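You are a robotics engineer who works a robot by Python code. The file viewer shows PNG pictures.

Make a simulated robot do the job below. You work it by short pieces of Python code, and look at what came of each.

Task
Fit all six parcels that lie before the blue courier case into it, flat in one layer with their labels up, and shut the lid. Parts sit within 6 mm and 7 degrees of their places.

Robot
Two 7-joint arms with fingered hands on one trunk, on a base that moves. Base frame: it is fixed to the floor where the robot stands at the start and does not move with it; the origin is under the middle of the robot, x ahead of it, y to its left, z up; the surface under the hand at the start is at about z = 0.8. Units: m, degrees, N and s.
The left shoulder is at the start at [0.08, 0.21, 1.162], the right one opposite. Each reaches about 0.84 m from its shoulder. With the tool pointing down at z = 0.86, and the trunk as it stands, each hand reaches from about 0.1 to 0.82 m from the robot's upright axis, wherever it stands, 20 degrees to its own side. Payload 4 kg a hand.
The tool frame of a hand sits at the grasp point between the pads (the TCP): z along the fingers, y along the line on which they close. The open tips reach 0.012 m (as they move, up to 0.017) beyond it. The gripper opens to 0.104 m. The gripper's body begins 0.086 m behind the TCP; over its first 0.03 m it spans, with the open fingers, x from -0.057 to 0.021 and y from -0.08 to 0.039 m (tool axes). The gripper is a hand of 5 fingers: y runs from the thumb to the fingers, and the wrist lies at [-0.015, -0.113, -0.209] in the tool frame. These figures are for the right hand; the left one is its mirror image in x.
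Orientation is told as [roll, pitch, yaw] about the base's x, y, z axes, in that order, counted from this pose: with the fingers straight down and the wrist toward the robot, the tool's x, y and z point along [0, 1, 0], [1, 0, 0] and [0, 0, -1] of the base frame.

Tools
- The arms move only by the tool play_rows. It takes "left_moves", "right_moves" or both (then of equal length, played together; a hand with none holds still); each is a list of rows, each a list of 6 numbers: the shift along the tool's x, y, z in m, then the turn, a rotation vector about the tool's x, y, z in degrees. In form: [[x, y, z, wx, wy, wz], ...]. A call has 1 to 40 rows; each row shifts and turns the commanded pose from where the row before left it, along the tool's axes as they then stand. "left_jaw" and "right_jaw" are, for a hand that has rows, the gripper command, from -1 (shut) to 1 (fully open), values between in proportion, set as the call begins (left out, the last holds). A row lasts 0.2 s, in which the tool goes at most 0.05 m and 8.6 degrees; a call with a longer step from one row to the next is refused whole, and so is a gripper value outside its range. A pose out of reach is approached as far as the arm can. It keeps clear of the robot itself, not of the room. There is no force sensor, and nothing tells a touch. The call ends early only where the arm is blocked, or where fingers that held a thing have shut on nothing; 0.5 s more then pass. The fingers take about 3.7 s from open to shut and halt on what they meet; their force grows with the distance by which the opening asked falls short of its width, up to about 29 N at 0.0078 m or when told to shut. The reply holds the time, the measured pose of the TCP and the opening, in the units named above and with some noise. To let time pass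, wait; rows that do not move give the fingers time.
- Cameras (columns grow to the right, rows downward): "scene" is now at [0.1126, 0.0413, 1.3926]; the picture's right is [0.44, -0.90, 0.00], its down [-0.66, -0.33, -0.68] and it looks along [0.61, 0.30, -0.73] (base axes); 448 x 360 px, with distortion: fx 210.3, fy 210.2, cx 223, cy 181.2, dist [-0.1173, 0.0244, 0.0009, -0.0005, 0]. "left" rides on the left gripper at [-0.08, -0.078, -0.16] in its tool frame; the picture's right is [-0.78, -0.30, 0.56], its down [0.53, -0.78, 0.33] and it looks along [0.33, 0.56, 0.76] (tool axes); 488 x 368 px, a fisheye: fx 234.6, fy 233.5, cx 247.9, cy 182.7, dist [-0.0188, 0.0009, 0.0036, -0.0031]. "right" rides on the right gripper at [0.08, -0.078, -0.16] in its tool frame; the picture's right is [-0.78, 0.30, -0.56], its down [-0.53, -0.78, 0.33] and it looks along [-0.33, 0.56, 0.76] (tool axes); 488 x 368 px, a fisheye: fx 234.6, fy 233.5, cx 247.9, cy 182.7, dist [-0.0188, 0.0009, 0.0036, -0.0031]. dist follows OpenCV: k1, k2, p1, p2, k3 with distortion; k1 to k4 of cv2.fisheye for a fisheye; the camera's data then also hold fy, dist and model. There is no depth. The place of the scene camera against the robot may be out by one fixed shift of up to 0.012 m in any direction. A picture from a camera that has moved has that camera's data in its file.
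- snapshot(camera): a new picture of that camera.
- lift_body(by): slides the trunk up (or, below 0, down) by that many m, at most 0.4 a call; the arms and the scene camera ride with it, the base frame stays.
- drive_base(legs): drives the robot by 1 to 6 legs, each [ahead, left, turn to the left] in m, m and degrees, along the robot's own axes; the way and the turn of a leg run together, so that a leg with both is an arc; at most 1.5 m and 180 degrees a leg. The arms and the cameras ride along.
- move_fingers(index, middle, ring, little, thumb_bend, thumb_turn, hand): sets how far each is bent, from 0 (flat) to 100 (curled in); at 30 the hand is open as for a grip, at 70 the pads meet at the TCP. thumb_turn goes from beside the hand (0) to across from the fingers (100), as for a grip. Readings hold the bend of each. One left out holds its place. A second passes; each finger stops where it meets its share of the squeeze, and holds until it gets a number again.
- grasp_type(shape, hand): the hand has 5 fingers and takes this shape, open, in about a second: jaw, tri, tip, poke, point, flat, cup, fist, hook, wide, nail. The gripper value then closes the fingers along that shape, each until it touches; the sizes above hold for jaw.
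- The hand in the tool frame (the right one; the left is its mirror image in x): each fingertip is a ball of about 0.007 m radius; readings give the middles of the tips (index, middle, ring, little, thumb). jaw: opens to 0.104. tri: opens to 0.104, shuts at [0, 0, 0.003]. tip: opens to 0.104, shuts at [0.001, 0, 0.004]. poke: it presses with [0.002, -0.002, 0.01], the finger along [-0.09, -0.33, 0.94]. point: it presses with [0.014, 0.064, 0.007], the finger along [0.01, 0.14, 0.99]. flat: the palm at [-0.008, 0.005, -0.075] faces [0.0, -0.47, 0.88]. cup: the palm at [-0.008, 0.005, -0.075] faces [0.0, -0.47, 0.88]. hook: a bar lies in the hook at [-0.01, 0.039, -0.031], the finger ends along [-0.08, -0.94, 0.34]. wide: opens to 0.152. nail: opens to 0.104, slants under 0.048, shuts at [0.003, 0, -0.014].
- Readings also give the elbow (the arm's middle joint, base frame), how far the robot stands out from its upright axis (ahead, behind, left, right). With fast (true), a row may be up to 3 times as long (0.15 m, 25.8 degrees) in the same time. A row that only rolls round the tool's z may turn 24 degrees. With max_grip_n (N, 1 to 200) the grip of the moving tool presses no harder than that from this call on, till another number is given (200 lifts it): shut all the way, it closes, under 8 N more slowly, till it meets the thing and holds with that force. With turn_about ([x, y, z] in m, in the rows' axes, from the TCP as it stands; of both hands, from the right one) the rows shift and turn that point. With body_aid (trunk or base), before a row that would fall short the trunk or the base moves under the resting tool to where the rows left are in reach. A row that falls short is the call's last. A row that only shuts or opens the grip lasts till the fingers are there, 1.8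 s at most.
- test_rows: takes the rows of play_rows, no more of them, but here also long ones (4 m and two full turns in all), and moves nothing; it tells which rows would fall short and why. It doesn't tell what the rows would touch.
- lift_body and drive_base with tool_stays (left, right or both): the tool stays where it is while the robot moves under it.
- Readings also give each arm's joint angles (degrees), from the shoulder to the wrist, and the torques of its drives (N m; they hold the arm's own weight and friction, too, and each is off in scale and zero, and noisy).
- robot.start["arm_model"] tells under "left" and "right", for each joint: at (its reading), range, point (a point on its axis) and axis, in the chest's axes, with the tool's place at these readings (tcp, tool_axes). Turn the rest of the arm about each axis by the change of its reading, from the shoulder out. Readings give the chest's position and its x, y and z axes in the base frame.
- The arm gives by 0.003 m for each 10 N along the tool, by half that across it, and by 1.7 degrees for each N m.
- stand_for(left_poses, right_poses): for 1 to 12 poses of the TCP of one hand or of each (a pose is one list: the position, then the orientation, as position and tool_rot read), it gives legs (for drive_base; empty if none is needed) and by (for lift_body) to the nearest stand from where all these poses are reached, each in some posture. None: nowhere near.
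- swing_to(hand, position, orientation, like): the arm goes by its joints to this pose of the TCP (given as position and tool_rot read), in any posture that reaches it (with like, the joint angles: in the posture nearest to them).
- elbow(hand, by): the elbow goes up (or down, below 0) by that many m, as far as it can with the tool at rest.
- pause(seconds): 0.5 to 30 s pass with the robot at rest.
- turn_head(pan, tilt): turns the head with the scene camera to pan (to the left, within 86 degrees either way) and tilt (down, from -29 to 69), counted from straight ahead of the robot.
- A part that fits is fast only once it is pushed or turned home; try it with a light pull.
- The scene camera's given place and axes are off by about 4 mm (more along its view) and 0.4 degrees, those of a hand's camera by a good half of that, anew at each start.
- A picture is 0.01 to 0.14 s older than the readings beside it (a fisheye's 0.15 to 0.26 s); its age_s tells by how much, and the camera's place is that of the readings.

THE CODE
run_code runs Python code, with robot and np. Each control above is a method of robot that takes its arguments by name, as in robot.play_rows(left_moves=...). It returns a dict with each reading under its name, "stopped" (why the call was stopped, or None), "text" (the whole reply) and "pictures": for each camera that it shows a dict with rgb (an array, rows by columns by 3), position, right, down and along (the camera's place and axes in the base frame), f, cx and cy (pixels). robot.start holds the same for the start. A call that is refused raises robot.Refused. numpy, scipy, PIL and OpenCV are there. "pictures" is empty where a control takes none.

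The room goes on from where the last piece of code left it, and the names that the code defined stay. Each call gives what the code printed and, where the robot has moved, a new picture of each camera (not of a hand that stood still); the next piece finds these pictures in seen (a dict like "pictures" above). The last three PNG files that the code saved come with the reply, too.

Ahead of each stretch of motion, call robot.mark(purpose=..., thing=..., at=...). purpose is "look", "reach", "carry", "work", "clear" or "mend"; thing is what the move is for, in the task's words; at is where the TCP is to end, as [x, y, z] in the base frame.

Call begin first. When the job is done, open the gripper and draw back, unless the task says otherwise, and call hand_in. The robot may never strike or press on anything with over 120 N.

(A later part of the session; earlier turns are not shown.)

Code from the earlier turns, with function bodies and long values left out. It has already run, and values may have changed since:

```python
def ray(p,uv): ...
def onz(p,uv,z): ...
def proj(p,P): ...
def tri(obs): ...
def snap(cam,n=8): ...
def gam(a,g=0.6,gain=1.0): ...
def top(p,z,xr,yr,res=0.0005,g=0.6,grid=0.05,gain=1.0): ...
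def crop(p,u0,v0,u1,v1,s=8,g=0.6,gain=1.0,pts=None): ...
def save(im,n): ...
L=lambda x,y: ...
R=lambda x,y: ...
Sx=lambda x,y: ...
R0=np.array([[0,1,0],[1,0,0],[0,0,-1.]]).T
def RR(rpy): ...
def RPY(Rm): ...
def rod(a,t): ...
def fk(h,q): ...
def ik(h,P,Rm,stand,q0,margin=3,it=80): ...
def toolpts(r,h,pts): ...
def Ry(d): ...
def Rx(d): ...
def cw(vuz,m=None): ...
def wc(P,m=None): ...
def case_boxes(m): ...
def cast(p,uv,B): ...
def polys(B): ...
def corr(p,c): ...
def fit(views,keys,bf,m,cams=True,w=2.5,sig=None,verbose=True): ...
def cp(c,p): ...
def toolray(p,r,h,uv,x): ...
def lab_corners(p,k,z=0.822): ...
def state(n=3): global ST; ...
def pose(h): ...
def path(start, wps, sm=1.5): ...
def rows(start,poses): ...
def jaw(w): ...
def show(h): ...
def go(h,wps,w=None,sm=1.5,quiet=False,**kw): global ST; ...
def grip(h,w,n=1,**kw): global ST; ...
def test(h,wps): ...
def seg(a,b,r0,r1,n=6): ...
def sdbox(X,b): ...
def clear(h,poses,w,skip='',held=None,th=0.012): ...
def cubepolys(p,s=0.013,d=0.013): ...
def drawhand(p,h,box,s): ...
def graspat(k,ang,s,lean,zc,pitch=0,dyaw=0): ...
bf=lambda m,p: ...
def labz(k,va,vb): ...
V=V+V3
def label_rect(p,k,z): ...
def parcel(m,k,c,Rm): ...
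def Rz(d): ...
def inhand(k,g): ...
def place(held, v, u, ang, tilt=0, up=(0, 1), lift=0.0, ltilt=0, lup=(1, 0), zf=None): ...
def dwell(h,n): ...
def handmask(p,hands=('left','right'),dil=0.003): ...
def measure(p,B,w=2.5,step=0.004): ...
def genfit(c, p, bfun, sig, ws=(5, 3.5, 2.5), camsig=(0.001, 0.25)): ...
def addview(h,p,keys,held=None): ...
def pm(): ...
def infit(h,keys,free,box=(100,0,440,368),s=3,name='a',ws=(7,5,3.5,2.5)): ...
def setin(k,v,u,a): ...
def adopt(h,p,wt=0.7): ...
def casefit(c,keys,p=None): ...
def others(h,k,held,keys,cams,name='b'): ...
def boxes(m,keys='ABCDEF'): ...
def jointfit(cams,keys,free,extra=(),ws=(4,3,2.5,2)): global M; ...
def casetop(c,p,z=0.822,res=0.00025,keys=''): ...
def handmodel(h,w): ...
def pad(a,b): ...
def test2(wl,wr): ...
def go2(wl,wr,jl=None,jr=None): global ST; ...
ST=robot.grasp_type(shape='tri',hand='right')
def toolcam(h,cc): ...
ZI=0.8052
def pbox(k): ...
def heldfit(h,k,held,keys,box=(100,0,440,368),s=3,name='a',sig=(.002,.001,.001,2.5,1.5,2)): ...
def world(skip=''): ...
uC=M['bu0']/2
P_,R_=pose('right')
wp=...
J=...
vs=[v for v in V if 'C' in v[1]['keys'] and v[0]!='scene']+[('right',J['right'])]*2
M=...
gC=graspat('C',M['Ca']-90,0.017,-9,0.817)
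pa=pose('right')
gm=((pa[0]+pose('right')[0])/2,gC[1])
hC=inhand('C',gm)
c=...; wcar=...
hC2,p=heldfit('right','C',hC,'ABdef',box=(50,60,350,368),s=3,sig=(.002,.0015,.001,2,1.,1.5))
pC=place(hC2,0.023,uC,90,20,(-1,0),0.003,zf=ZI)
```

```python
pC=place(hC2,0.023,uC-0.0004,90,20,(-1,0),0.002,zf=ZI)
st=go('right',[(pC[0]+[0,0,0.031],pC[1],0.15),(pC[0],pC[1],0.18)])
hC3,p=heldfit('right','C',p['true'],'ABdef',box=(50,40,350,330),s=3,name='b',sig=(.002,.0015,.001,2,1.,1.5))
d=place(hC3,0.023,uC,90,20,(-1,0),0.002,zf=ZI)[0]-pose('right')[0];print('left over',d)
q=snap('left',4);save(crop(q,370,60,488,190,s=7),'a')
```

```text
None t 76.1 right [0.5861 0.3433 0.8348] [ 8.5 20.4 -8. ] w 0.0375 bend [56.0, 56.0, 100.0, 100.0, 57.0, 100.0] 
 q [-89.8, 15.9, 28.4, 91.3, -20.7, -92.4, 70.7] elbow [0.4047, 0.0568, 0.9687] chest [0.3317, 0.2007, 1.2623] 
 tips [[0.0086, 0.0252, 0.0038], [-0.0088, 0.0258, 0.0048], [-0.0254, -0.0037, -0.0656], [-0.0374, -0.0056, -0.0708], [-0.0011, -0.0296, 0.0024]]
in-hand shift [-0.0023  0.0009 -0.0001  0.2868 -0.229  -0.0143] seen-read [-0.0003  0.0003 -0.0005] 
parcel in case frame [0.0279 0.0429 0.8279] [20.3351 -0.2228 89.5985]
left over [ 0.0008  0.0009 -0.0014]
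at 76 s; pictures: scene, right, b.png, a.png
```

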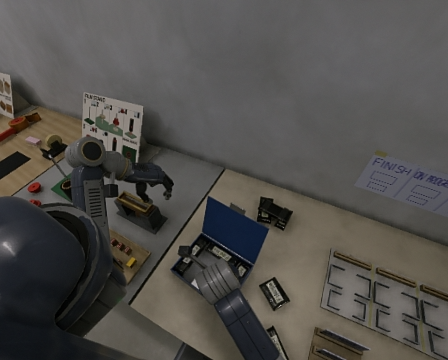

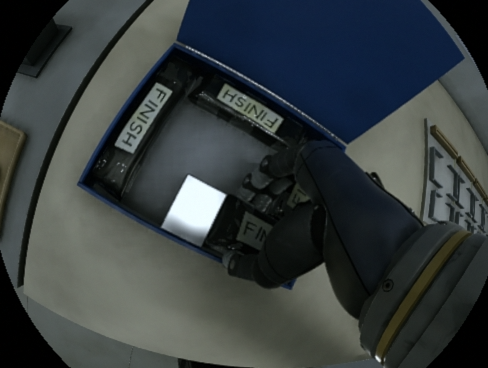

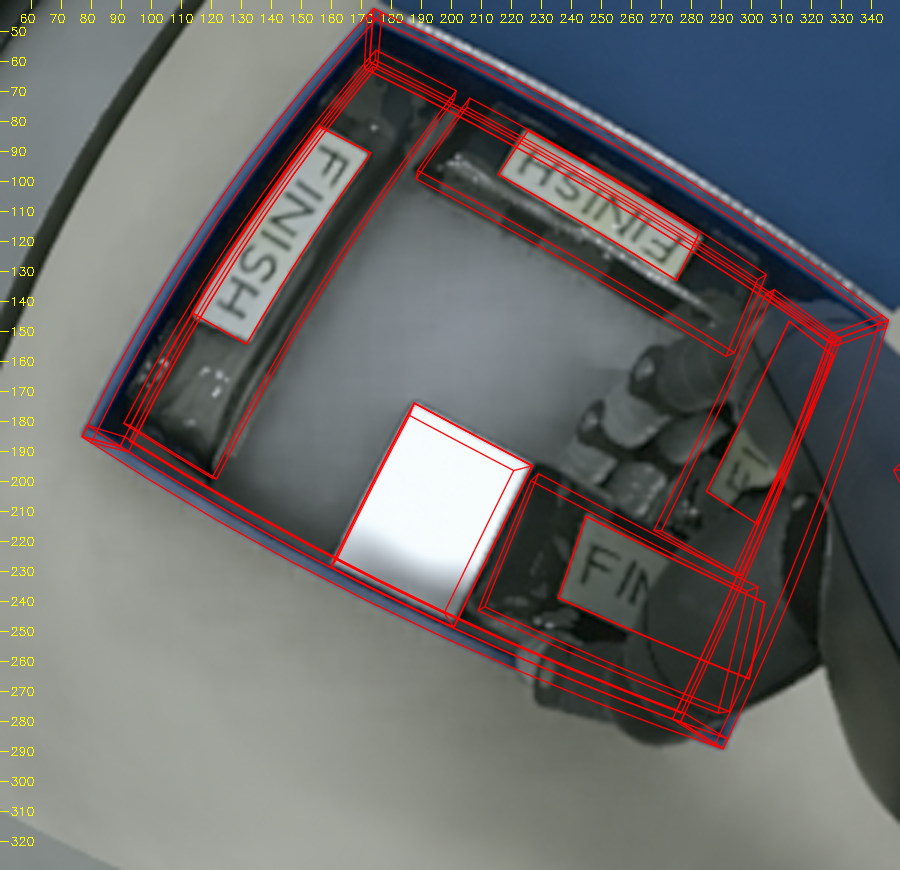

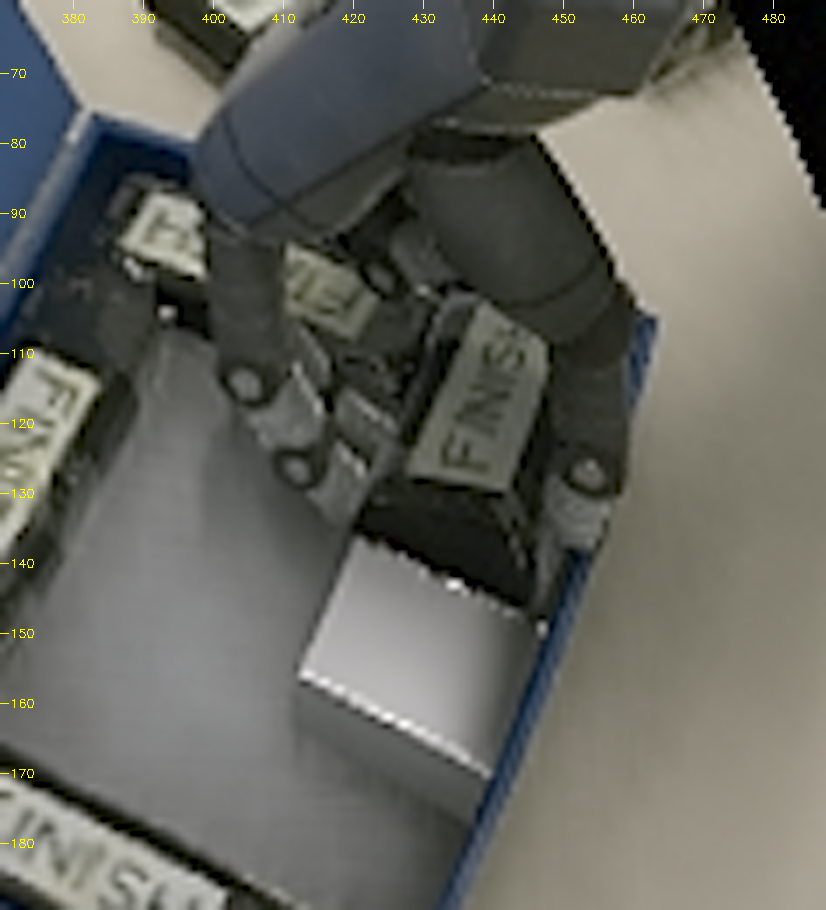

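```python
P_,R_=pose('right')
robot.mark(purpose="clear",thing="small parcel",at=[float(x) for x in P_])
go('right',[(P_+[0,0,0.001],R_,0.001/0.046/2)],w=0.054,sm=1)
setin('C',0.025,uC,90)
p=infit('right','ABcdef','cd',box=(50,40,350,330),s=3,name='b');adopt('right',p)
P_,R_=pose('right');print(wc(toolpts(ST,'right',ST['right_fingertips'])))
eu=Rz(M['th'])[:,1];ev=Rz(M['th'])[:,0]
for du in(0,0.004,0.008,0.012): print(du,clear('right',[(P_-eu*du+[0,0,.001],R_)],0.054,'',th=0.008))
```

```text
None t 78.2 right [0.5856 0.3431 0.8331] [ 8.4 20.4 -8.2] w 0.0548 bend [49.0, 49.0, 95.0, 96.0, 49.0, 100.0] 
 q [-90.0, 15.7, 28.3, 91.2, -20.8, -92.2, 70.9] elbow [0.4031, 0.0555, 0.9681] chest [0.3317, 0.2028, 1.2623] 
 tips [[0.0091, 0.0351, 0.0042], [-0.0075, 0.0342, 0.0038], [-0.026, -0.0072, -0.0549], [-0.0374, -0.0085, -0.0616], [0.0003, -0.0358, 0.0034]]
c ('v,u,ang', array([24.8105, 43.8411]), np.float64(90.4))
d ('v,u,ang', array([98.386 , 21.1952]), np.float64(-2.5))
shift [-0.0002  0.0001  0.412   0.0003 -0.0008 -0.3342] cam [ 0.0018  0.0003  0.0017 -0.1215  0.1048  0.0702]
seen pose [0.5851 0.3435 0.8326] [ 8.2985 20.4773 -8.2516] read [0.5856, 0.3431, 0.8331] [8.4, 20.4, -8.2]
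[[ 0.0643  0.0731  0.8178]
 [ 0.0625  0.0566  0.8162]
 [ 0.0427  0.03    0.8826]
 [ 0.043   0.0178  0.8877]
 [-0.0024  0.0652  0.8421]]
0 {'tips-near': 0.6, 'tips-floor': 4.5, 'tips-C': 4.9, 'fingers-D': 6.3}
0.004 {'tips-near': 0.6, 'tips-floor': 4.5, 'tips-C': 5.0, 'tips-D': 5.5, 'fingers-D': 2.6}
0.008 {'tips-near': 0.6, 'tips-floor': 4.5, 'tips-C': 5.0, 'tips-D': 1.5, 'fingers-D': -0.8}
0.012 {'tips-near': 0.6, 'tips-floor': 4.5, 'tips-C': 5.0, 'tips-D': -2.5, 'fingers-D': -3.2}
at 78 s; pictures: scene, right, b.png
```

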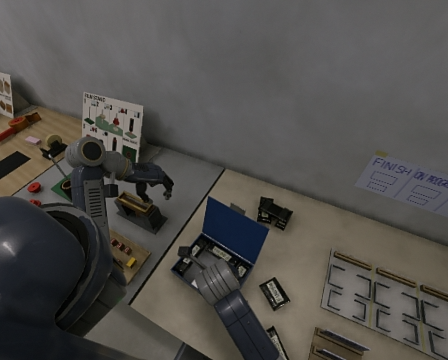

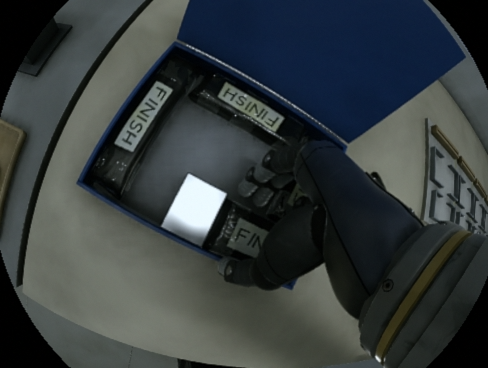

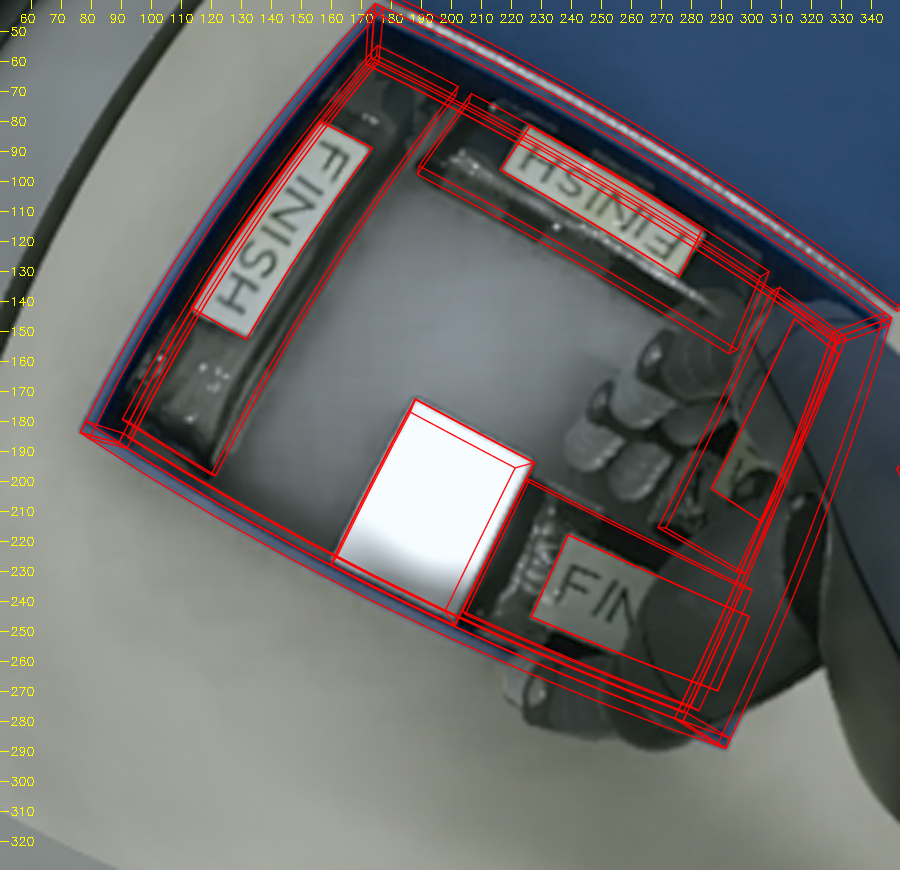

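```python
b=P_-eu*0.0138+[0,0,.004]
robot.mark(purpose="work",thing="parcel at the right wall, nudged home",at=[float(x) for x in b])
go('right',[(P_-eu*0.004+[0,0,.004],R_,0.15),(b,R_,0.09)])
setin('D',0.0985,0.019,0)
p=infit('right','ABcdef','cd',box=(50,40,350,330),s=3,name='b');adopt('right',p)
vA=0.0565;uA=0.1432
gA=graspat('A',M['Aa']+90,-0.032,0,0.8135);hA=inhand('A',gA)
for t,lt in((8,9),(8,10),(10,9)):
    pA=place(hA,vA+0.0025,uA+0.001,0,t,(0,1),0.0005,lt,(1,0),ZI);print(t,lt,pA[0],RPY(pA[1]),clear('right',[pA,(pA[0]+[0,0,.03],pA[1])],0.03,'A',hA,th=0.009))
P_,R_=pose('right')
wp=[(P_+eu*0.003+[0,0,.012],R_,0.4),(P_+[0.005,-0.005,.045],R_,0.8),([0.60,0.25,0.89],RR([0,5,60]),1),(gA[0]+[0.005,0.005,0.055],gA[1],1),(gA[0]+[0,0,0.033],gA[1],0.5)]
print(clear('right',path(pose('right'),wp),0.05,'',th=0.02))
pA=place(hA,vA+0.0025,uA+0.001,0,8,(0,1),0.0005,9.5,(1,0),ZI)
test('right',wp+[gA,(gA[0]+[0,0.02,.06],gA[1]),(pA[0]+[0,0,.04],pA[1]),pA])
```

```text
None t 79.7 right [0.5829 0.3295 0.8377] [ 8.4 20.4 -8.2] w 0.0542 bend [49.0, 49.0, 95.0, 96.0, 49.0, 100.0] 
 q [-90.2, 13.4, 28.4, 94.5, -19.8, -93.4, 70.7] elbow [0.3994, 0.0389, 0.9672] chest [0.3317, 0.2028, 1.2623] 
 tips [[0.0091, 0.0351, 0.0042], [-0.0075, 0.0342, 0.0038], [-0.026, -0.0072, -0.0549], [-0.0374, -0.0085, -0.0616], [0.0003, -0.0358, 0.0034]]
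c ('v,u,ang', array([24.6545, 43.9672]), np.float64(89.7))
d ('v,u,ang', array([98.4678, 18.9236]), np.float64(-0.0))
shift [-0.0001  0.0001 -0.6992 -0.     -0.0001 -0.0137] cam [-0.0007 -0.0005  0.0016 -0.1927 -0.1187  0.0386]
seen pose [0.5833 0.3309 0.8365] [ 8.431  20.5546 -8.1652] read [0.5829, 0.3295, 0.8377] [8.4, 20.4, -8.2]
8 9 [0.6495 0.4134 0.8381] [-9.087  -7.9009 83.8133] {'tips-F': -1.9, 'held-near': 2.2, 'held-floor': 0.5, 'held-block': 1.0, 'held-table': 5.7, 'held-E': 4.7, 'held-F': 4.7}
8 10 [0.6489 0.4134 0.8395] [-10.0963  -7.8777  83.9518] {'tips-F': -0.7, 'held-near': 1.8, 'held-floor': 0.5, 'held-block': 1.0, 'held-table': 5.7, 'held-E': 5.0, 'held-F': 4.7}
10 9 [0.6494 0.4127 0.8385] [-9.1365 -9.8756 84.1339] {'tips-F': -0.6, 'held-near': 2.0, 'held-floor': 0.5, 'held-block': 0.3, 'held-table': 5.7, 'held-E': 4.7, 'held-F': 4.9}
{'tips-near': 9.5, 'tips-floor': 14.8, 'tips-table': 20.0, 'tips-C': 7.0, 'tips-D': 1.4, 'fingers-C': 17.9, 'fingers-D': 7.5}
every row is in reach
right fingertips at the last pose, as now bent (base frame): [[0.644, 0.448, 0.838], [0.661, 0.446, 0.841], [0.663, 0.396, 0.896], [0.672, 0.392, 0.904], [0.646, 0.378, 0.831]]
at 80 s; pictures: scene, right, b.png
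```

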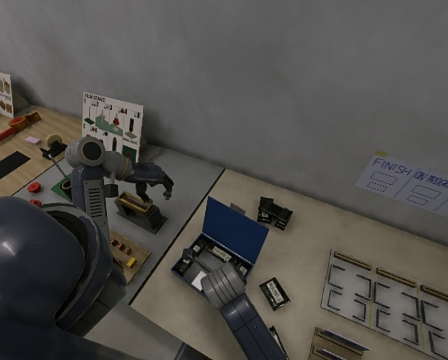

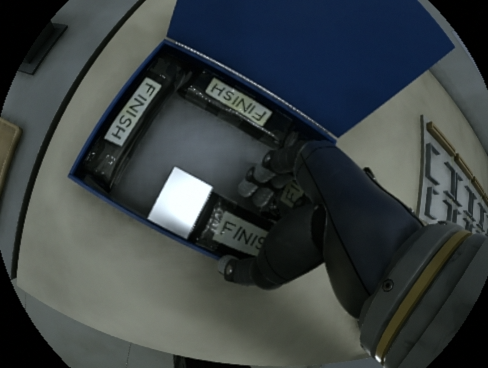

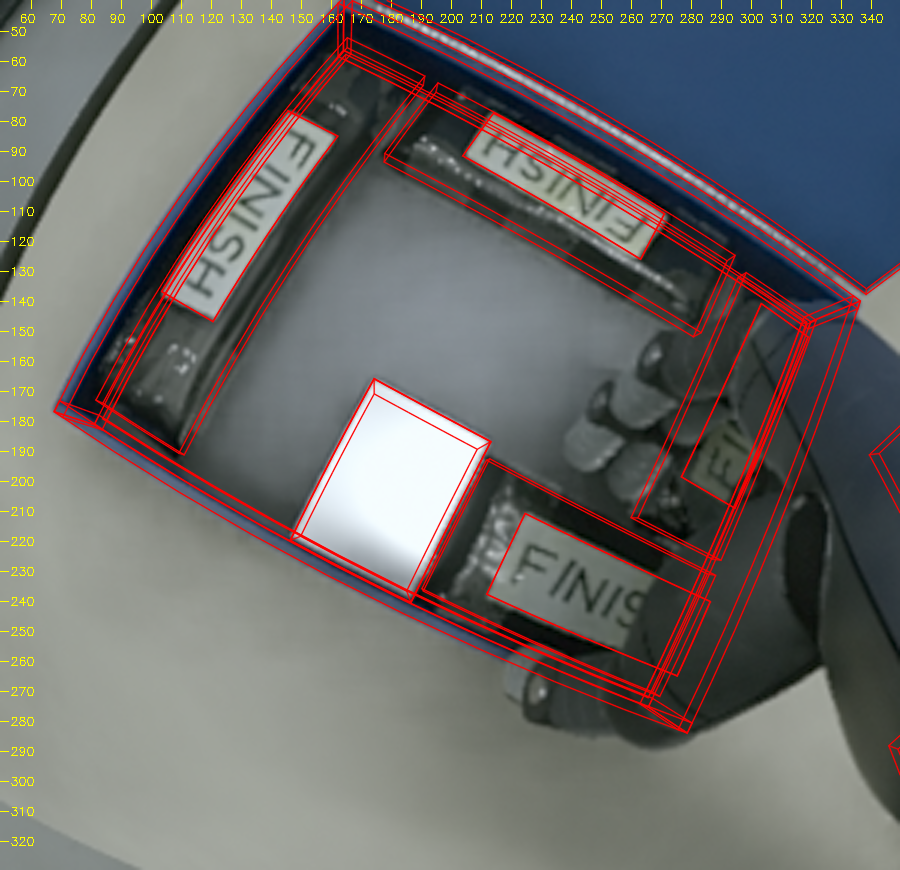

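```python
robot.mark(purpose="reach",thing="long near parcel",at=[float(x) for x in gA[0]])
go('right',wp,w=0.047)
J=jointfit(['left','right','scene'],'ABcdef','cdefA',['zi']);adopt('right',J['right'])
save(np.hstack([casetop('left',J['left'],keys='cdef'),casetop('scene',J['scene'],keys='cdef')]),'a')
B=boxes(M,'ABcdef');save(crop(cp('right',J['right']),100,0,440,330,s=3,pts=polys(B[:7]+B[8::4]+B[11::4])),'b')
```

```text
None t 84.9 right [0.5437 0.1413 0.8497] [ -0.1   0.1 137.3] w 0.0455 bend [52.0, 52.0, 95.0, 96.0, 53.0, 100.0] 
 q [-89.7, -11.8, 61.1, 109.5, 48.5, -110.0, -94.2] elbow [0.3905, -0.0802, 0.9667] chest [0.3323, 0.2022, 1.2619] 
 tips [[0.0082, 0.0305, 0.0041], [-0.0087, 0.0306, 0.0034], [-0.026, -0.0072, -0.0549], [-0.0371, -0.0075, -0.0619], [0.0003, -0.032, 0.0027]]
c ('v,u,ang', array([24.9, 46.2]), 89.4)
d ('v,u,ang', array([98.5, 17.4]), 0.7)
e ('v,u,ang', array([131.6, 101. ]), 90.2)
f ('v,u,ang', array([ 76.1, 181.6]), -0.6)
A [0.52, 0.1184, 46.83]
{'zi': 0.8056}
seen pose [0.5433 0.1409 0.8503] [ -0.0485   0.1414 137.433 ] read [0.5437, 0.1413, 0.8497] [-0.1, 0.1, 137.3]
at 85 s; pictures: scene, right, a.png, b.png
```

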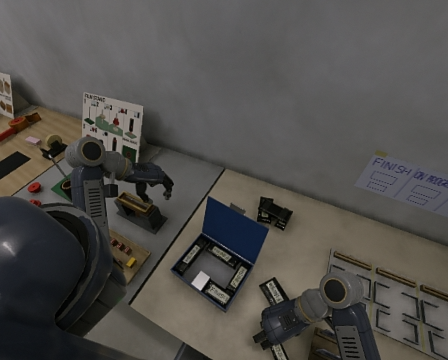

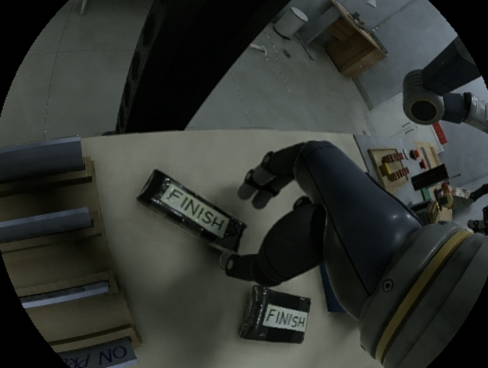

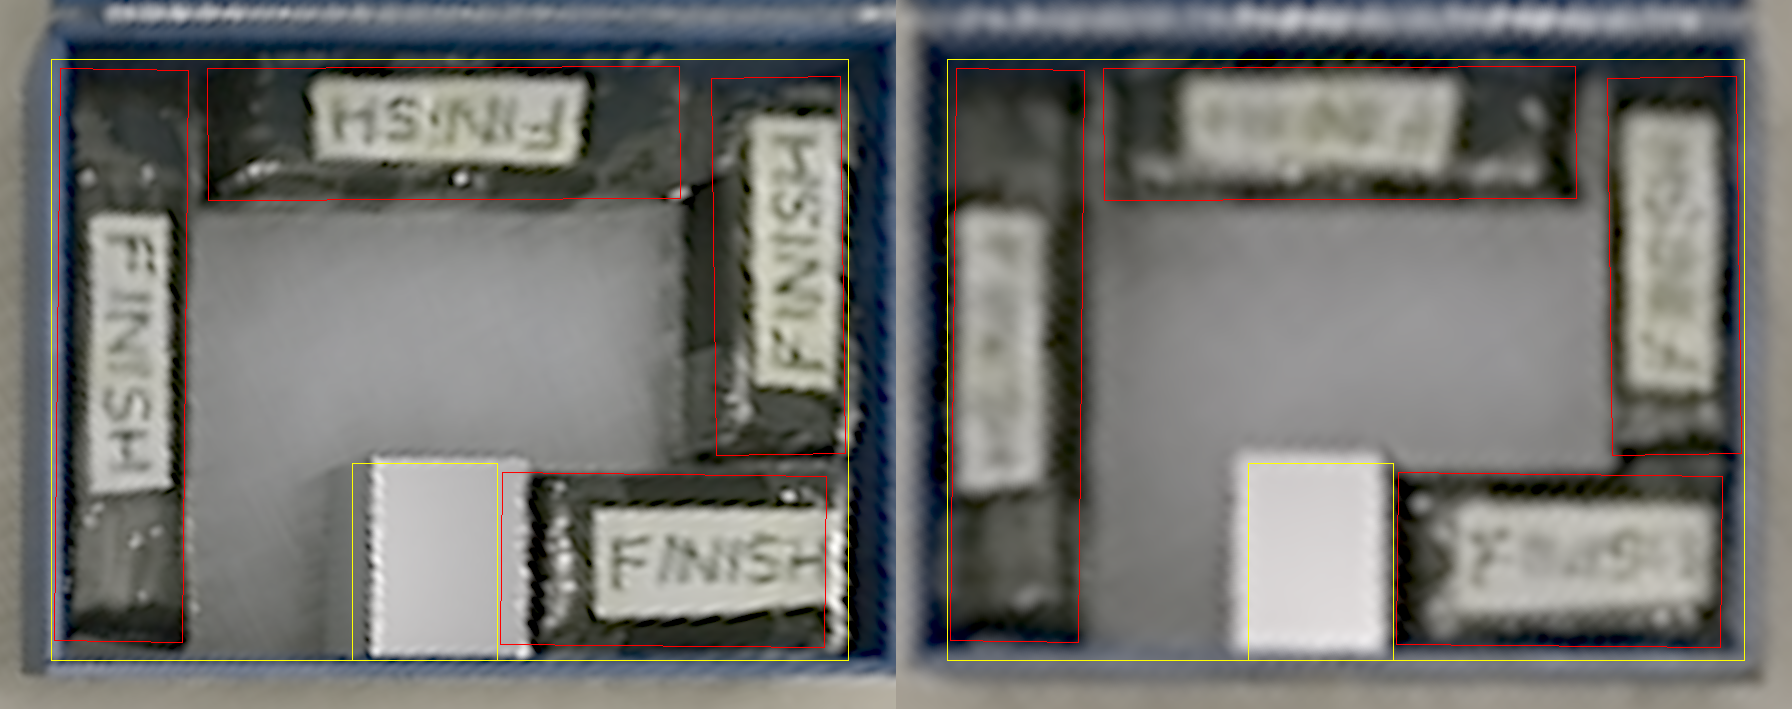

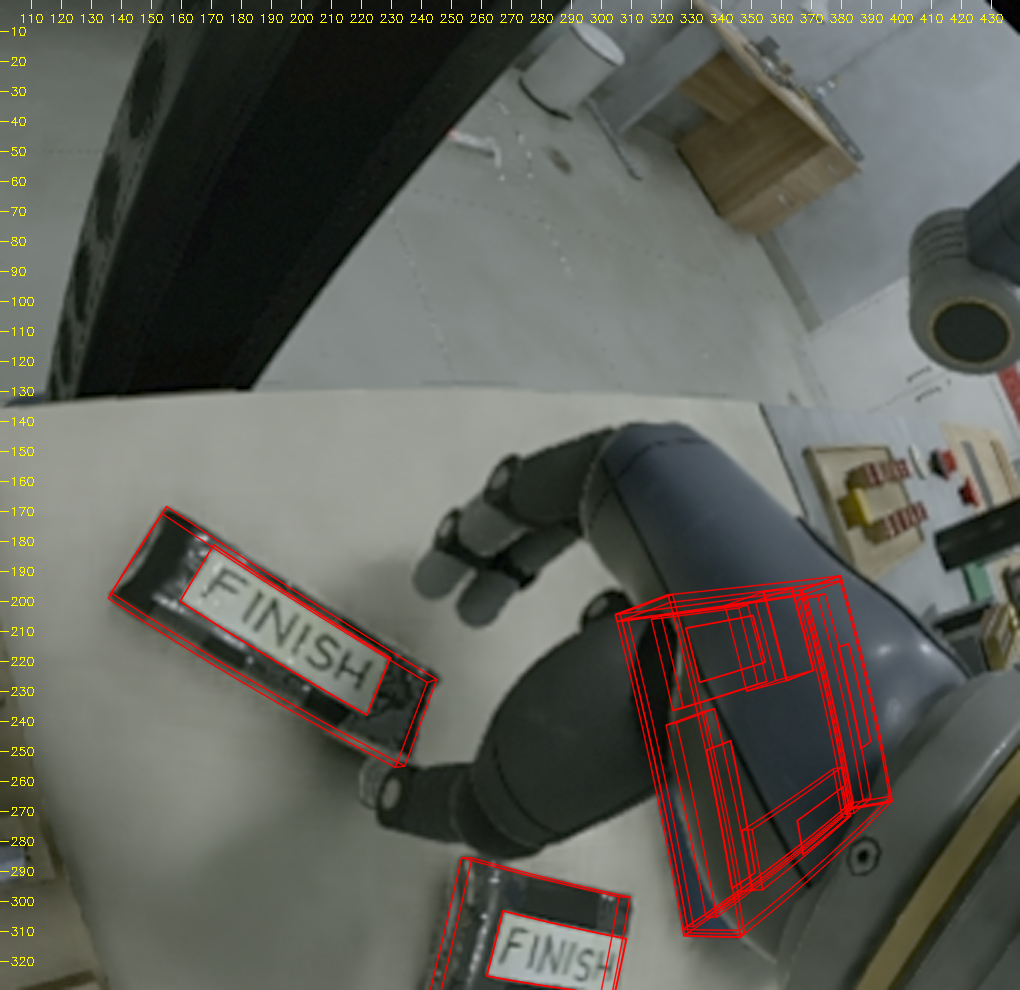

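```python
gA=graspat('A',M['Aa']+90,-0.031,0,0.8138)
go('right',[(gA[0]+[0,0,0.016],gA[1],0.35),(gA[0],gA[1],0.22)]);print(gA[0]);pa=pose('right')
grip('right',0.0,1,max_grip_n=16)
gm=((pa[0]+pose('right')[0])/2,gA[1]);hA=inhand('A',gm);print(hA[0])
if 0.024<ST['right_grip_width']<0.036:
    plA=lambda h,l=0.0005:place(h,vA+0.003,uA+0.002,0,7,(0,1),l,10.5,(1,0),ZI)
    pA=plA(hA)
    wcar=[(gm[0]+[0,0,0.012],gA[1],0.3),(gm[0]+[0.01,0.025,0.055],Rz(-5)@gA[1],0.8),([0.60,0.27,0.89],RR([-5,-3,108]),1),(pA[0]+[-0.008,-0.025,0.055],pA[1],1),(pA[0]+[0,0,0.037],pA[1],0.5)]
    c=clear('right',path(pose('right'),wcar),0.03,'A',hA,th=0.02);print(c)
    if min(v for k,v in c.items() if 'table' not in k)>6:
        robot.mark(purpose="carry",thing="long near parcel",at=[float(x) for x in pA[0]])
        go('right',wcar)
        hA2,p=heldfit('right','A',hA,'Bcdef',box=(50,70,350,368),s=3,sig=(.002,.0015,.001,2,1.,1.5))
        others('right','A',hA2,'Bcdef',['left','scene'])
        pA=plA(hA2);print(pA[0]-pose('right')[0],RPY(pA[1]),clear('right',[plA(p['true'])],0.03,'A',p['true'],th=0.008))
```

```text
None t 86.2 right [0.541  0.1421 0.8184] [  0.    0.1 136.9] w 0.0455 bend [52.0, 52.0, 95.0, 96.0, 53.0, 100.0] 
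 q [-88.3, -15.1, 56.0, 105.0, 49.5, -102.2, -95.9] elbow [0.392, -0.0993, 0.9736] chest [0.3323, 0.202, 1.2619] 
 tips [[0.0082, 0.0305, 0.0041], [-0.0087, 0.0306, 0.0034], [-0.026, -0.0072, -0.0549], [-0.0371, -0.0075, -0.0619], [0.0003, -0.032, 0.0027]]
[0.5412 0.141  0.8175]
None t 87.7 right [0.5409 0.1422 0.8181] [  0.    0.1 136.9] w 0.0288 bend [59.0, 60.0, 98.0, 99.0, 58.0, 100.0] 
 q [-88.3, -15.1, 56.0, 105.0, 49.5, -102.1, -96.0] elbow [0.392, -0.0993, 0.9736] chest [0.3323, 0.2021, 1.2619] 
 tips [[0.009, 0.021, 0.0042], [-0.0086, 0.0213, 0.0044], [-0.0254, -0.0073, -0.0598], [-0.0365, -0.0068, -0.067], [0.0005, -0.0212, 0.0031]]
[ 0.0317 -0.001   0.0078]
{'tips-table': 11.1, 'held-near': 10.4, 'held-block': 11.1, 'held-table': 4.1, 'held-F': 16.4}
None t 90.6 right [0.6494 0.4149 0.8784] [-10.6  -7.2  83.9] w 0.028 bend [59.0, 60.0, 100.0, 100.0, 58.0, 100.0] 
 q [-88.8, 21.2, 43.7, 89.5, 7.1, -64.7, -45.6] elbow [0.3963, 0.0885, 0.9784] chest [0.3327, 0.2023, 1.2616] 
 tips [[0.009, 0.021, 0.0042], [-0.0086, 0.0213, 0.0044], [-0.0253, -0.0037, -0.0663], [-0.0368, -0.0058, -0.0709], [0.0005, -0.0212, 0.0031]]
in-hand shift [ 0.0005 -0.0002 -0.0005 -1.5025 -0.009  -0.455 ] seen-read [-0.0004  0.     -0.0007] 
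parcel in case frame [0.057  0.1429 0.8638] [  5.5527 -10.2916  -0.4236]
left sees shift [-0.0004 -0.002   0.      1.1029 -0.0801 -1.502 ]
scene sees shift [-0.      0.0009  0.     -0.0557  0.0034 -0.3329]
[-0.0006  0.001  -0.0362] [-10.8584  -8.6157  84.6203] {'tips-F': 1.2, 'held-near': 2.1, 'held-floor': 0.5, 'held-block': 2.3, 'held-table': 5.7, 'held-E': 4.5, 'held-F': 3.8}
at 91 s; pictures: scene, right, a.png, b.png
```

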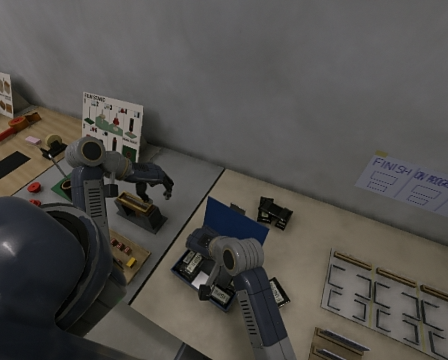

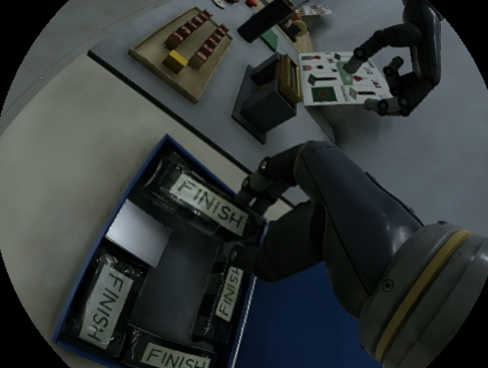

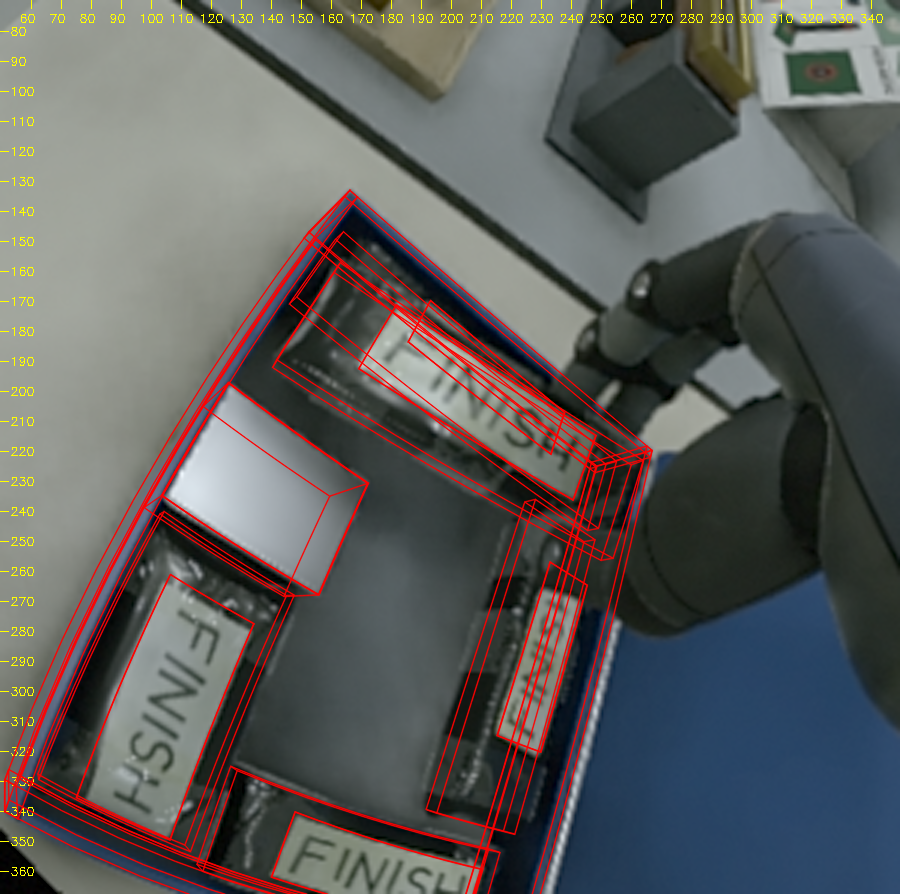

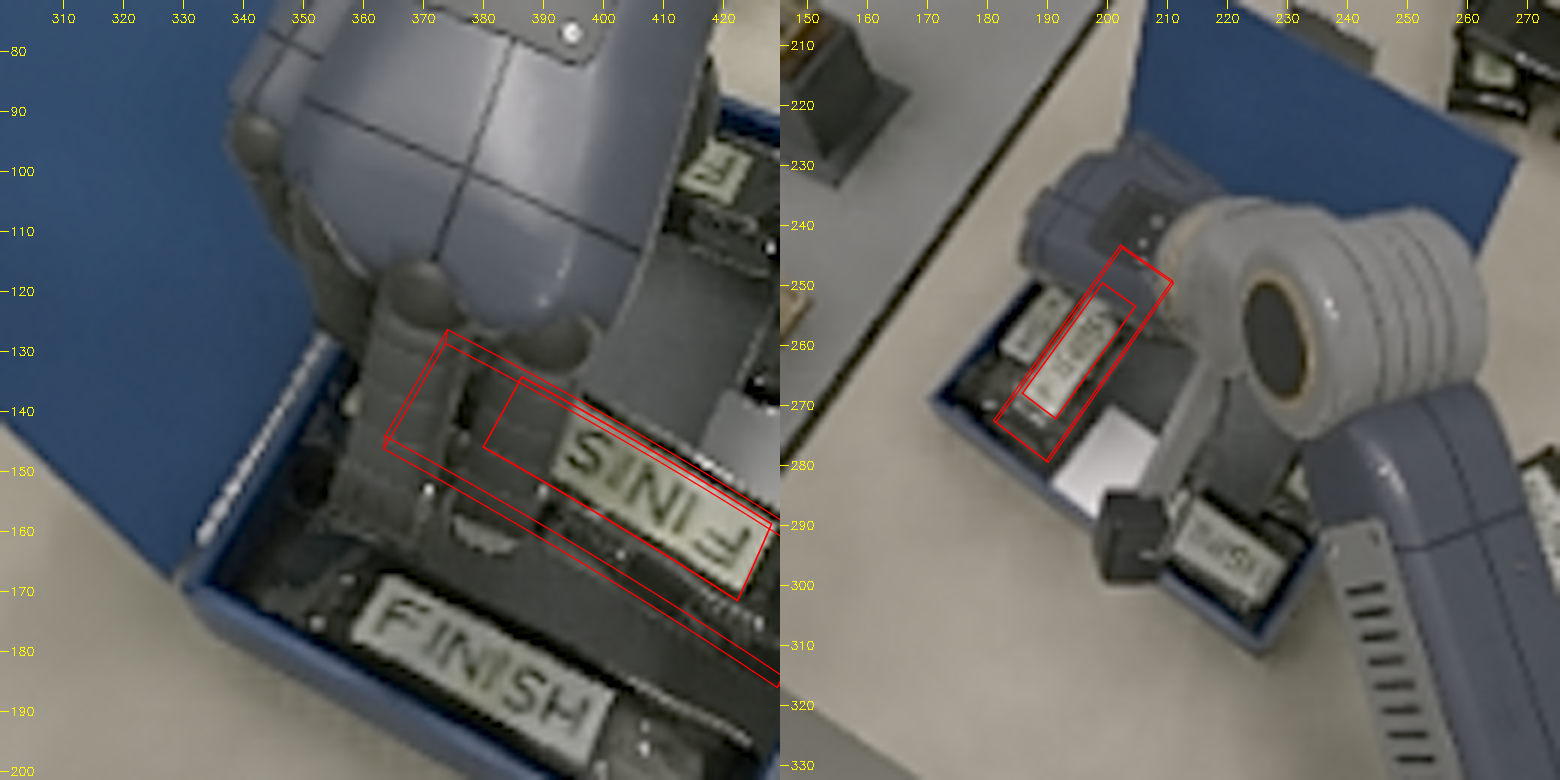

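```python
pA=plA(hA2,-0.0005);pA=(pA[0]+ev*0.0005,pA[1])
st=go('right',[(pA[0]+[0,0,0.028],pA[1],0.2),(pA[0],pA[1],0.18)])
hA3,p=heldfit('right','A',p['true'],'Bcdef',box=(50,70,350,368),s=3,name='b',sig=(.002,.0015,.001,2,1.5,1.5))
d=plA(hA3,0)[0]-pose('right')[0];print('left over',d)
if not st and np.linalg.norm(d)<0.003:
    P_,R_=pose('right')
    robot.mark(purpose="clear",thing="long near parcel",at=[float(x) for x in P_+[0,0,0.022]])
    go('right',[dwell('right',3),(P_+[0.0,0,0.022],R_,0.3)],w=0.040)
    setin('A',vA+0.001,uA,0)
    p=infit('right','Bacdef','a',box=(50,70,350,368),s=3);adopt('right',p)
```

```text
None t 92.1 right [0.6486 0.4162 0.8406] [-10.8  -8.4  84.5] w 0.028 bend [59.0, 60.0, 100.0, 100.0, 58.0, 100.0] 
 q [-88.7, 17.7, 43.5, 84.7, 11.4, -56.7, -47.9] elbow [0.4, 0.0687, 0.9695] chest [0.3327, 0.2023, 1.2616] 
 tips [[0.009, 0.021, 0.0042], [-0.0086, 0.0213, 0.0044], [-0.0253, -0.0037, -0.0663], [-0.0368, -0.0058, -0.0709], [0.0005, -0.0212, 0.0031]]
in-hand shift [ 0.0001 -0.     -0.0004 -1.7383 -0.1524 -0.527 ] seen-read [0.0012 0.0002 0.0015] 
parcel in case frame [0.0578 0.1446 0.8277] [  5.5233 -10.6529  -0.6973]
left over [-0.0015 -0.0004 -0.0008]
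None t 94.6 right [0.6491 0.4157 0.863 ] [-10.7  -8.5  84.5] w 0.039 bend [55.0, 55.0, 95.0, 96.0, 55.0, 100.0] 
 q [-88.3, 18.9, 42.8, 87.9, 10.1, -60.6, -46.6] elbow [0.4006, 0.0768, 0.9751] chest [0.3327, 0.2023, 1.2616] 
 tips [[0.009, 0.0258, 0.004], [-0.0092, 0.0269, 0.0041], [-0.0252, -0.008, -0.0555], [-0.0363, -0.0084, -0.0623], [-0.0003, -0.0277, 0.003]]
a ('v,u,ang', array([ 57.9512, 145.4977]), np.float64(-3.3))
shift [ 0.0007  0.0022 -3.2969] cam [-0.0003  0.0006  0.0005  0.1785 -0.159   0.1596]
seen pose [0.6488 0.4162 0.8619] [-10.476   -8.4639  84.4841] read [0.6491, 0.4157, 0.863] [-10.7, -8.5, 84.5]
at 95 s; pictures: scene, right, b.png, a.png
```

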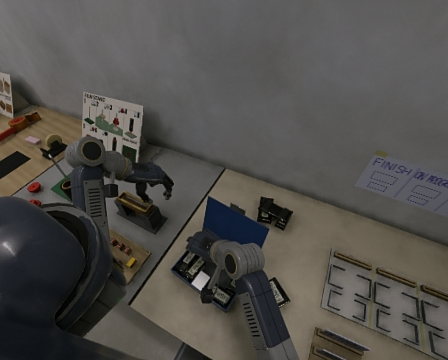

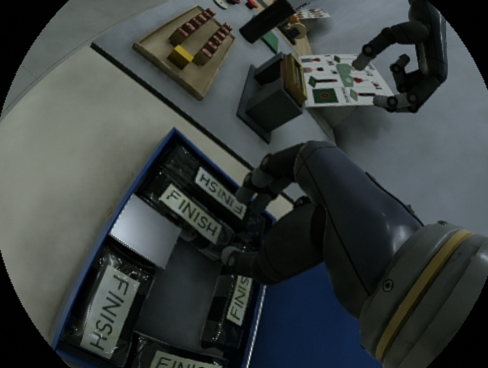

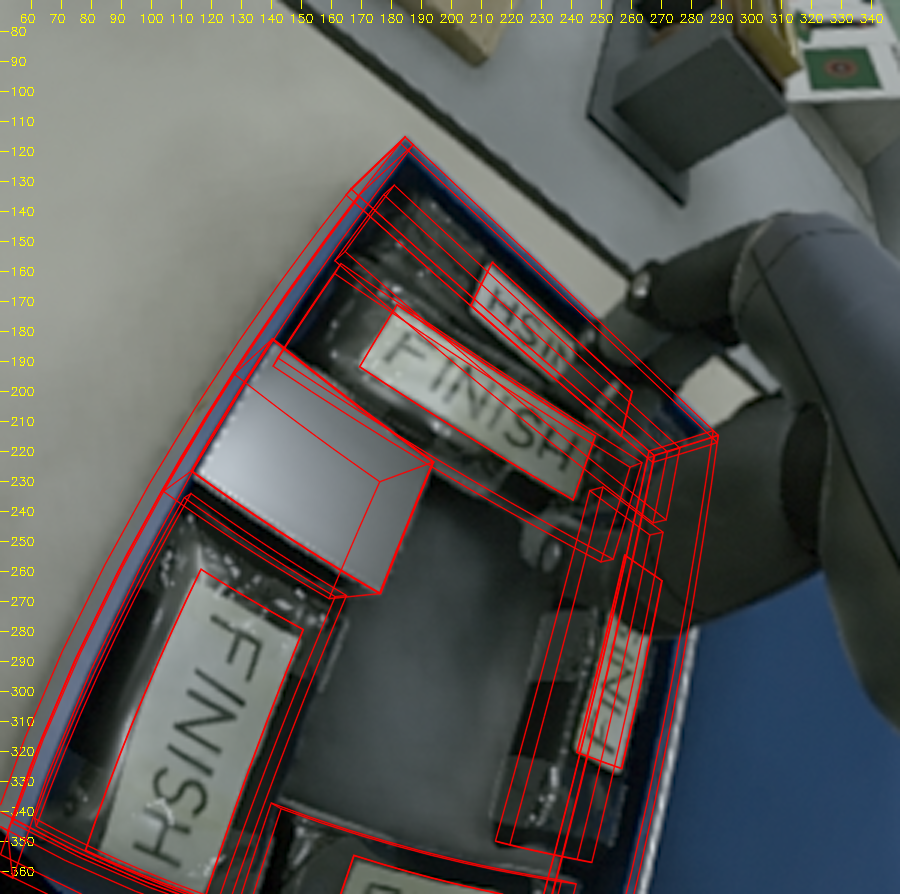

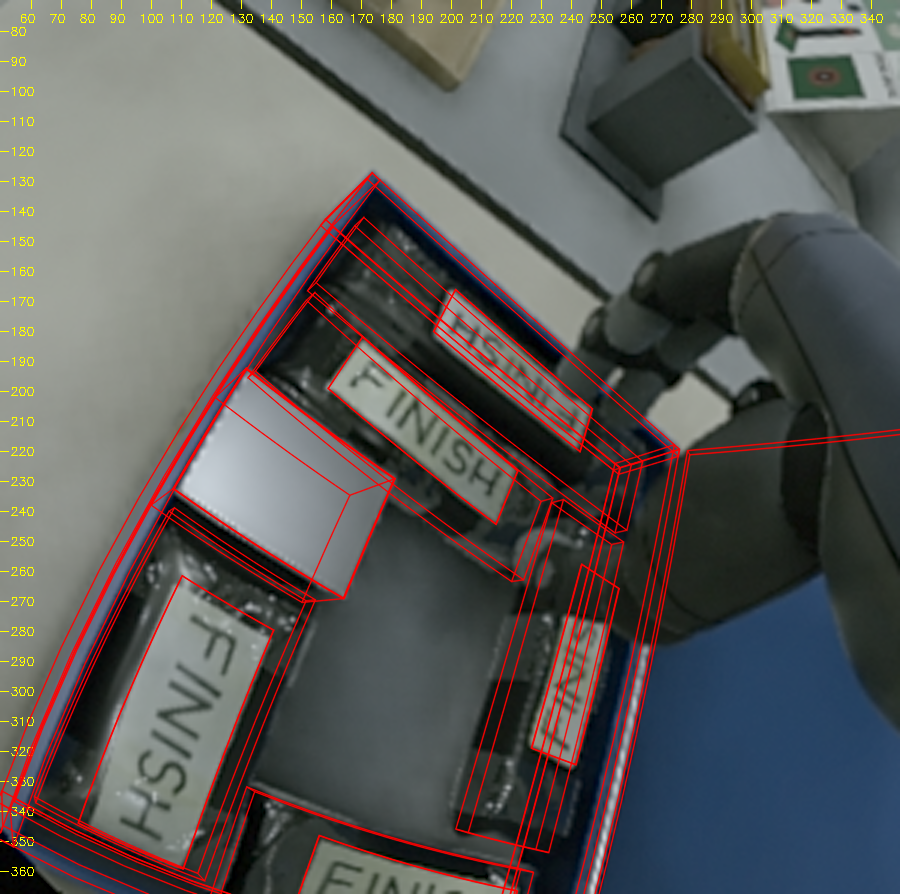

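```python
vB=0.0816;uB=0.0807
gB=graspat('B',M['Ba']-90,-0.019,0,0.8158);hB=inhand('B',gB)
for lt in(14,16,18):
    pB=place(hB,vB,uB-0.003,90,0,(0,1),0.001,lt,(0,-1),ZI);print(lt,pB[0],RPY(pB[1]),clear('right',[pB,(pB[0]+[0,0,.03],pB[1])],0.053,'B',hB,th=0.009),clear('right',[pB],0.066,'B',th=0.009))
P_,R_=pose('right')
wp=[(P_+[-0.002,-0.004,.014],R_,0.4),([0.62,0.27,0.885],RR([-3,-3,25]),1),(gB[0]+[-0.003,0.005,0.052],gB[1],1),(gB[0]+[0,0,0.033],gB[1],0.5)]
c=clear('right',path(pose('right'),wp),0.07,'',th=0.02);print(c)
test('right',wp+[gB,(gB[0]+[0,0.02,.06],gB[1]),(pB[0]+[0,0,.04],pB[1]),pB])
```

```text
14 [0.6343 0.3382 0.8395] [-14.       0.      -7.4462] {'tips-C': -1.6, 'tips-E': -3.0, 'held-floor': 1.0, 'held-block': 4.3, 'held-table': 6.2, 'held-A': 2.8, 'held-C': 6.6, 'held-D': 5.9, 'held-E': 5.2} {'tips-C': -1.8, 'tips-E': -3.0}
16 [0.6345 0.3394 0.8413] [-16.       0.      -7.4462] {'tips-C': 0.2, 'tips-E': -1.4, 'held-floor': 1.0, 'held-block': 4.3, 'held-table': 6.2, 'held-A': 2.1, 'held-C': 6.6, 'held-D': 6.8, 'held-E': 5.2} {'tips-C': 0.0, 'tips-E': -1.4}
18 [0.6346 0.3407 0.8431] [-18.       0.      -7.4462] {'tips-C': 2.0, 'tips-E': 0.1, 'held-floor': 1.0, 'held-block': 4.3, 'held-table': 6.2, 'held-A': 1.3, 'held-C': 6.6, 'held-D': 8.6, 'held-E': 5.2} {'tips-C': 1.8, 'tips-E': 0.1}
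{}
every row is in reach
right fingertips at the last pose, as now bent (base frame): [[0.662, 0.344, 0.837], [0.66, 0.327, 0.842], [0.627, 0.335, 0.904], [0.625, 0.327, 0.913], [0.607, 0.343, 0.84]]
at 95 s; pictures: scene
```

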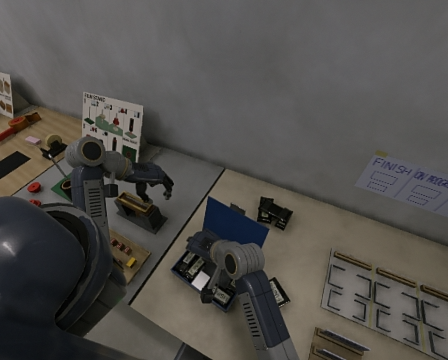

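```python
gB=graspat('B',M['Ba']-90,-0.020,-9,0.8162)
wp=[(P_+[-0.002,-0.004,.014],R_,0.4),([0.62,0.27,0.885],RR([0,-3,25]),1),(gB[0]+[-0.003,0.005,0.052],gB[1],1),(gB[0]+[0,0,0.033],gB[1],0.5)]
robot.mark(purpose="reach",thing="wide parcel",at=[float(x) for x in gB[0]])
go('right',wp,w=0.071)
J=jointfit(['left','right','scene'],'Bacdef','acdefB',['zi']);adopt('right',J['right'])
save(np.hstack([casetop('left',J['left'],keys='acdef'),casetop('scene',J['scene'],keys='acdef')]),'a')
B=boxes(M,'Bacdef');save(crop(cp('right',J['right']),0,68,340,368,s=3,pts=polys(B[:7]+B[8::4]+B[11::4])),'b')
```

```text
None t 98.6 right [0.641  0.1557 0.8526] [  8.8   0.  -36.4] w 0.0705 bend [43.0, 43.0, 95.0, 96.0, 43.0, 99.0] 
 q [-85.8, -9.2, 22.3, 111.9, -35.1, -100.3, 96.0] elbow [0.4014, -0.0723, 0.9713] chest [0.3318, 0.2019, 1.2621] 
 tips [[0.0088, 0.0417, 0.0042], [-0.0086, 0.0433, 0.0035], [-0.0252, -0.008, -0.0555], [-0.0363, -0.0084, -0.0623], [-0.001, -0.0439, 0.0024]]
a ('v,u,ang', array([ 57.9, 145.5]), -2.9)
c ('v,u,ang', array([25.2, 46.1]), 90.1)
d ('v,u,ang', array([98.3, 17.5]), 1.9)
e ('v,u,ang', array([131.7, 100.8]), 90.6)
f ('v,u,ang', array([ 76. , 181.4]), -0.3)
B [0.6531, 0.1749, 52.8969]
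{'zi': 0.8056}
seen pose [0.6416 0.1586 0.8537] [  8.886   -0.1369 -36.6536] read [0.641, 0.1557, 0.8526] [8.8, 0.0, -36.4]
at 99 s; pictures: scene, right, a.png, b.png
```

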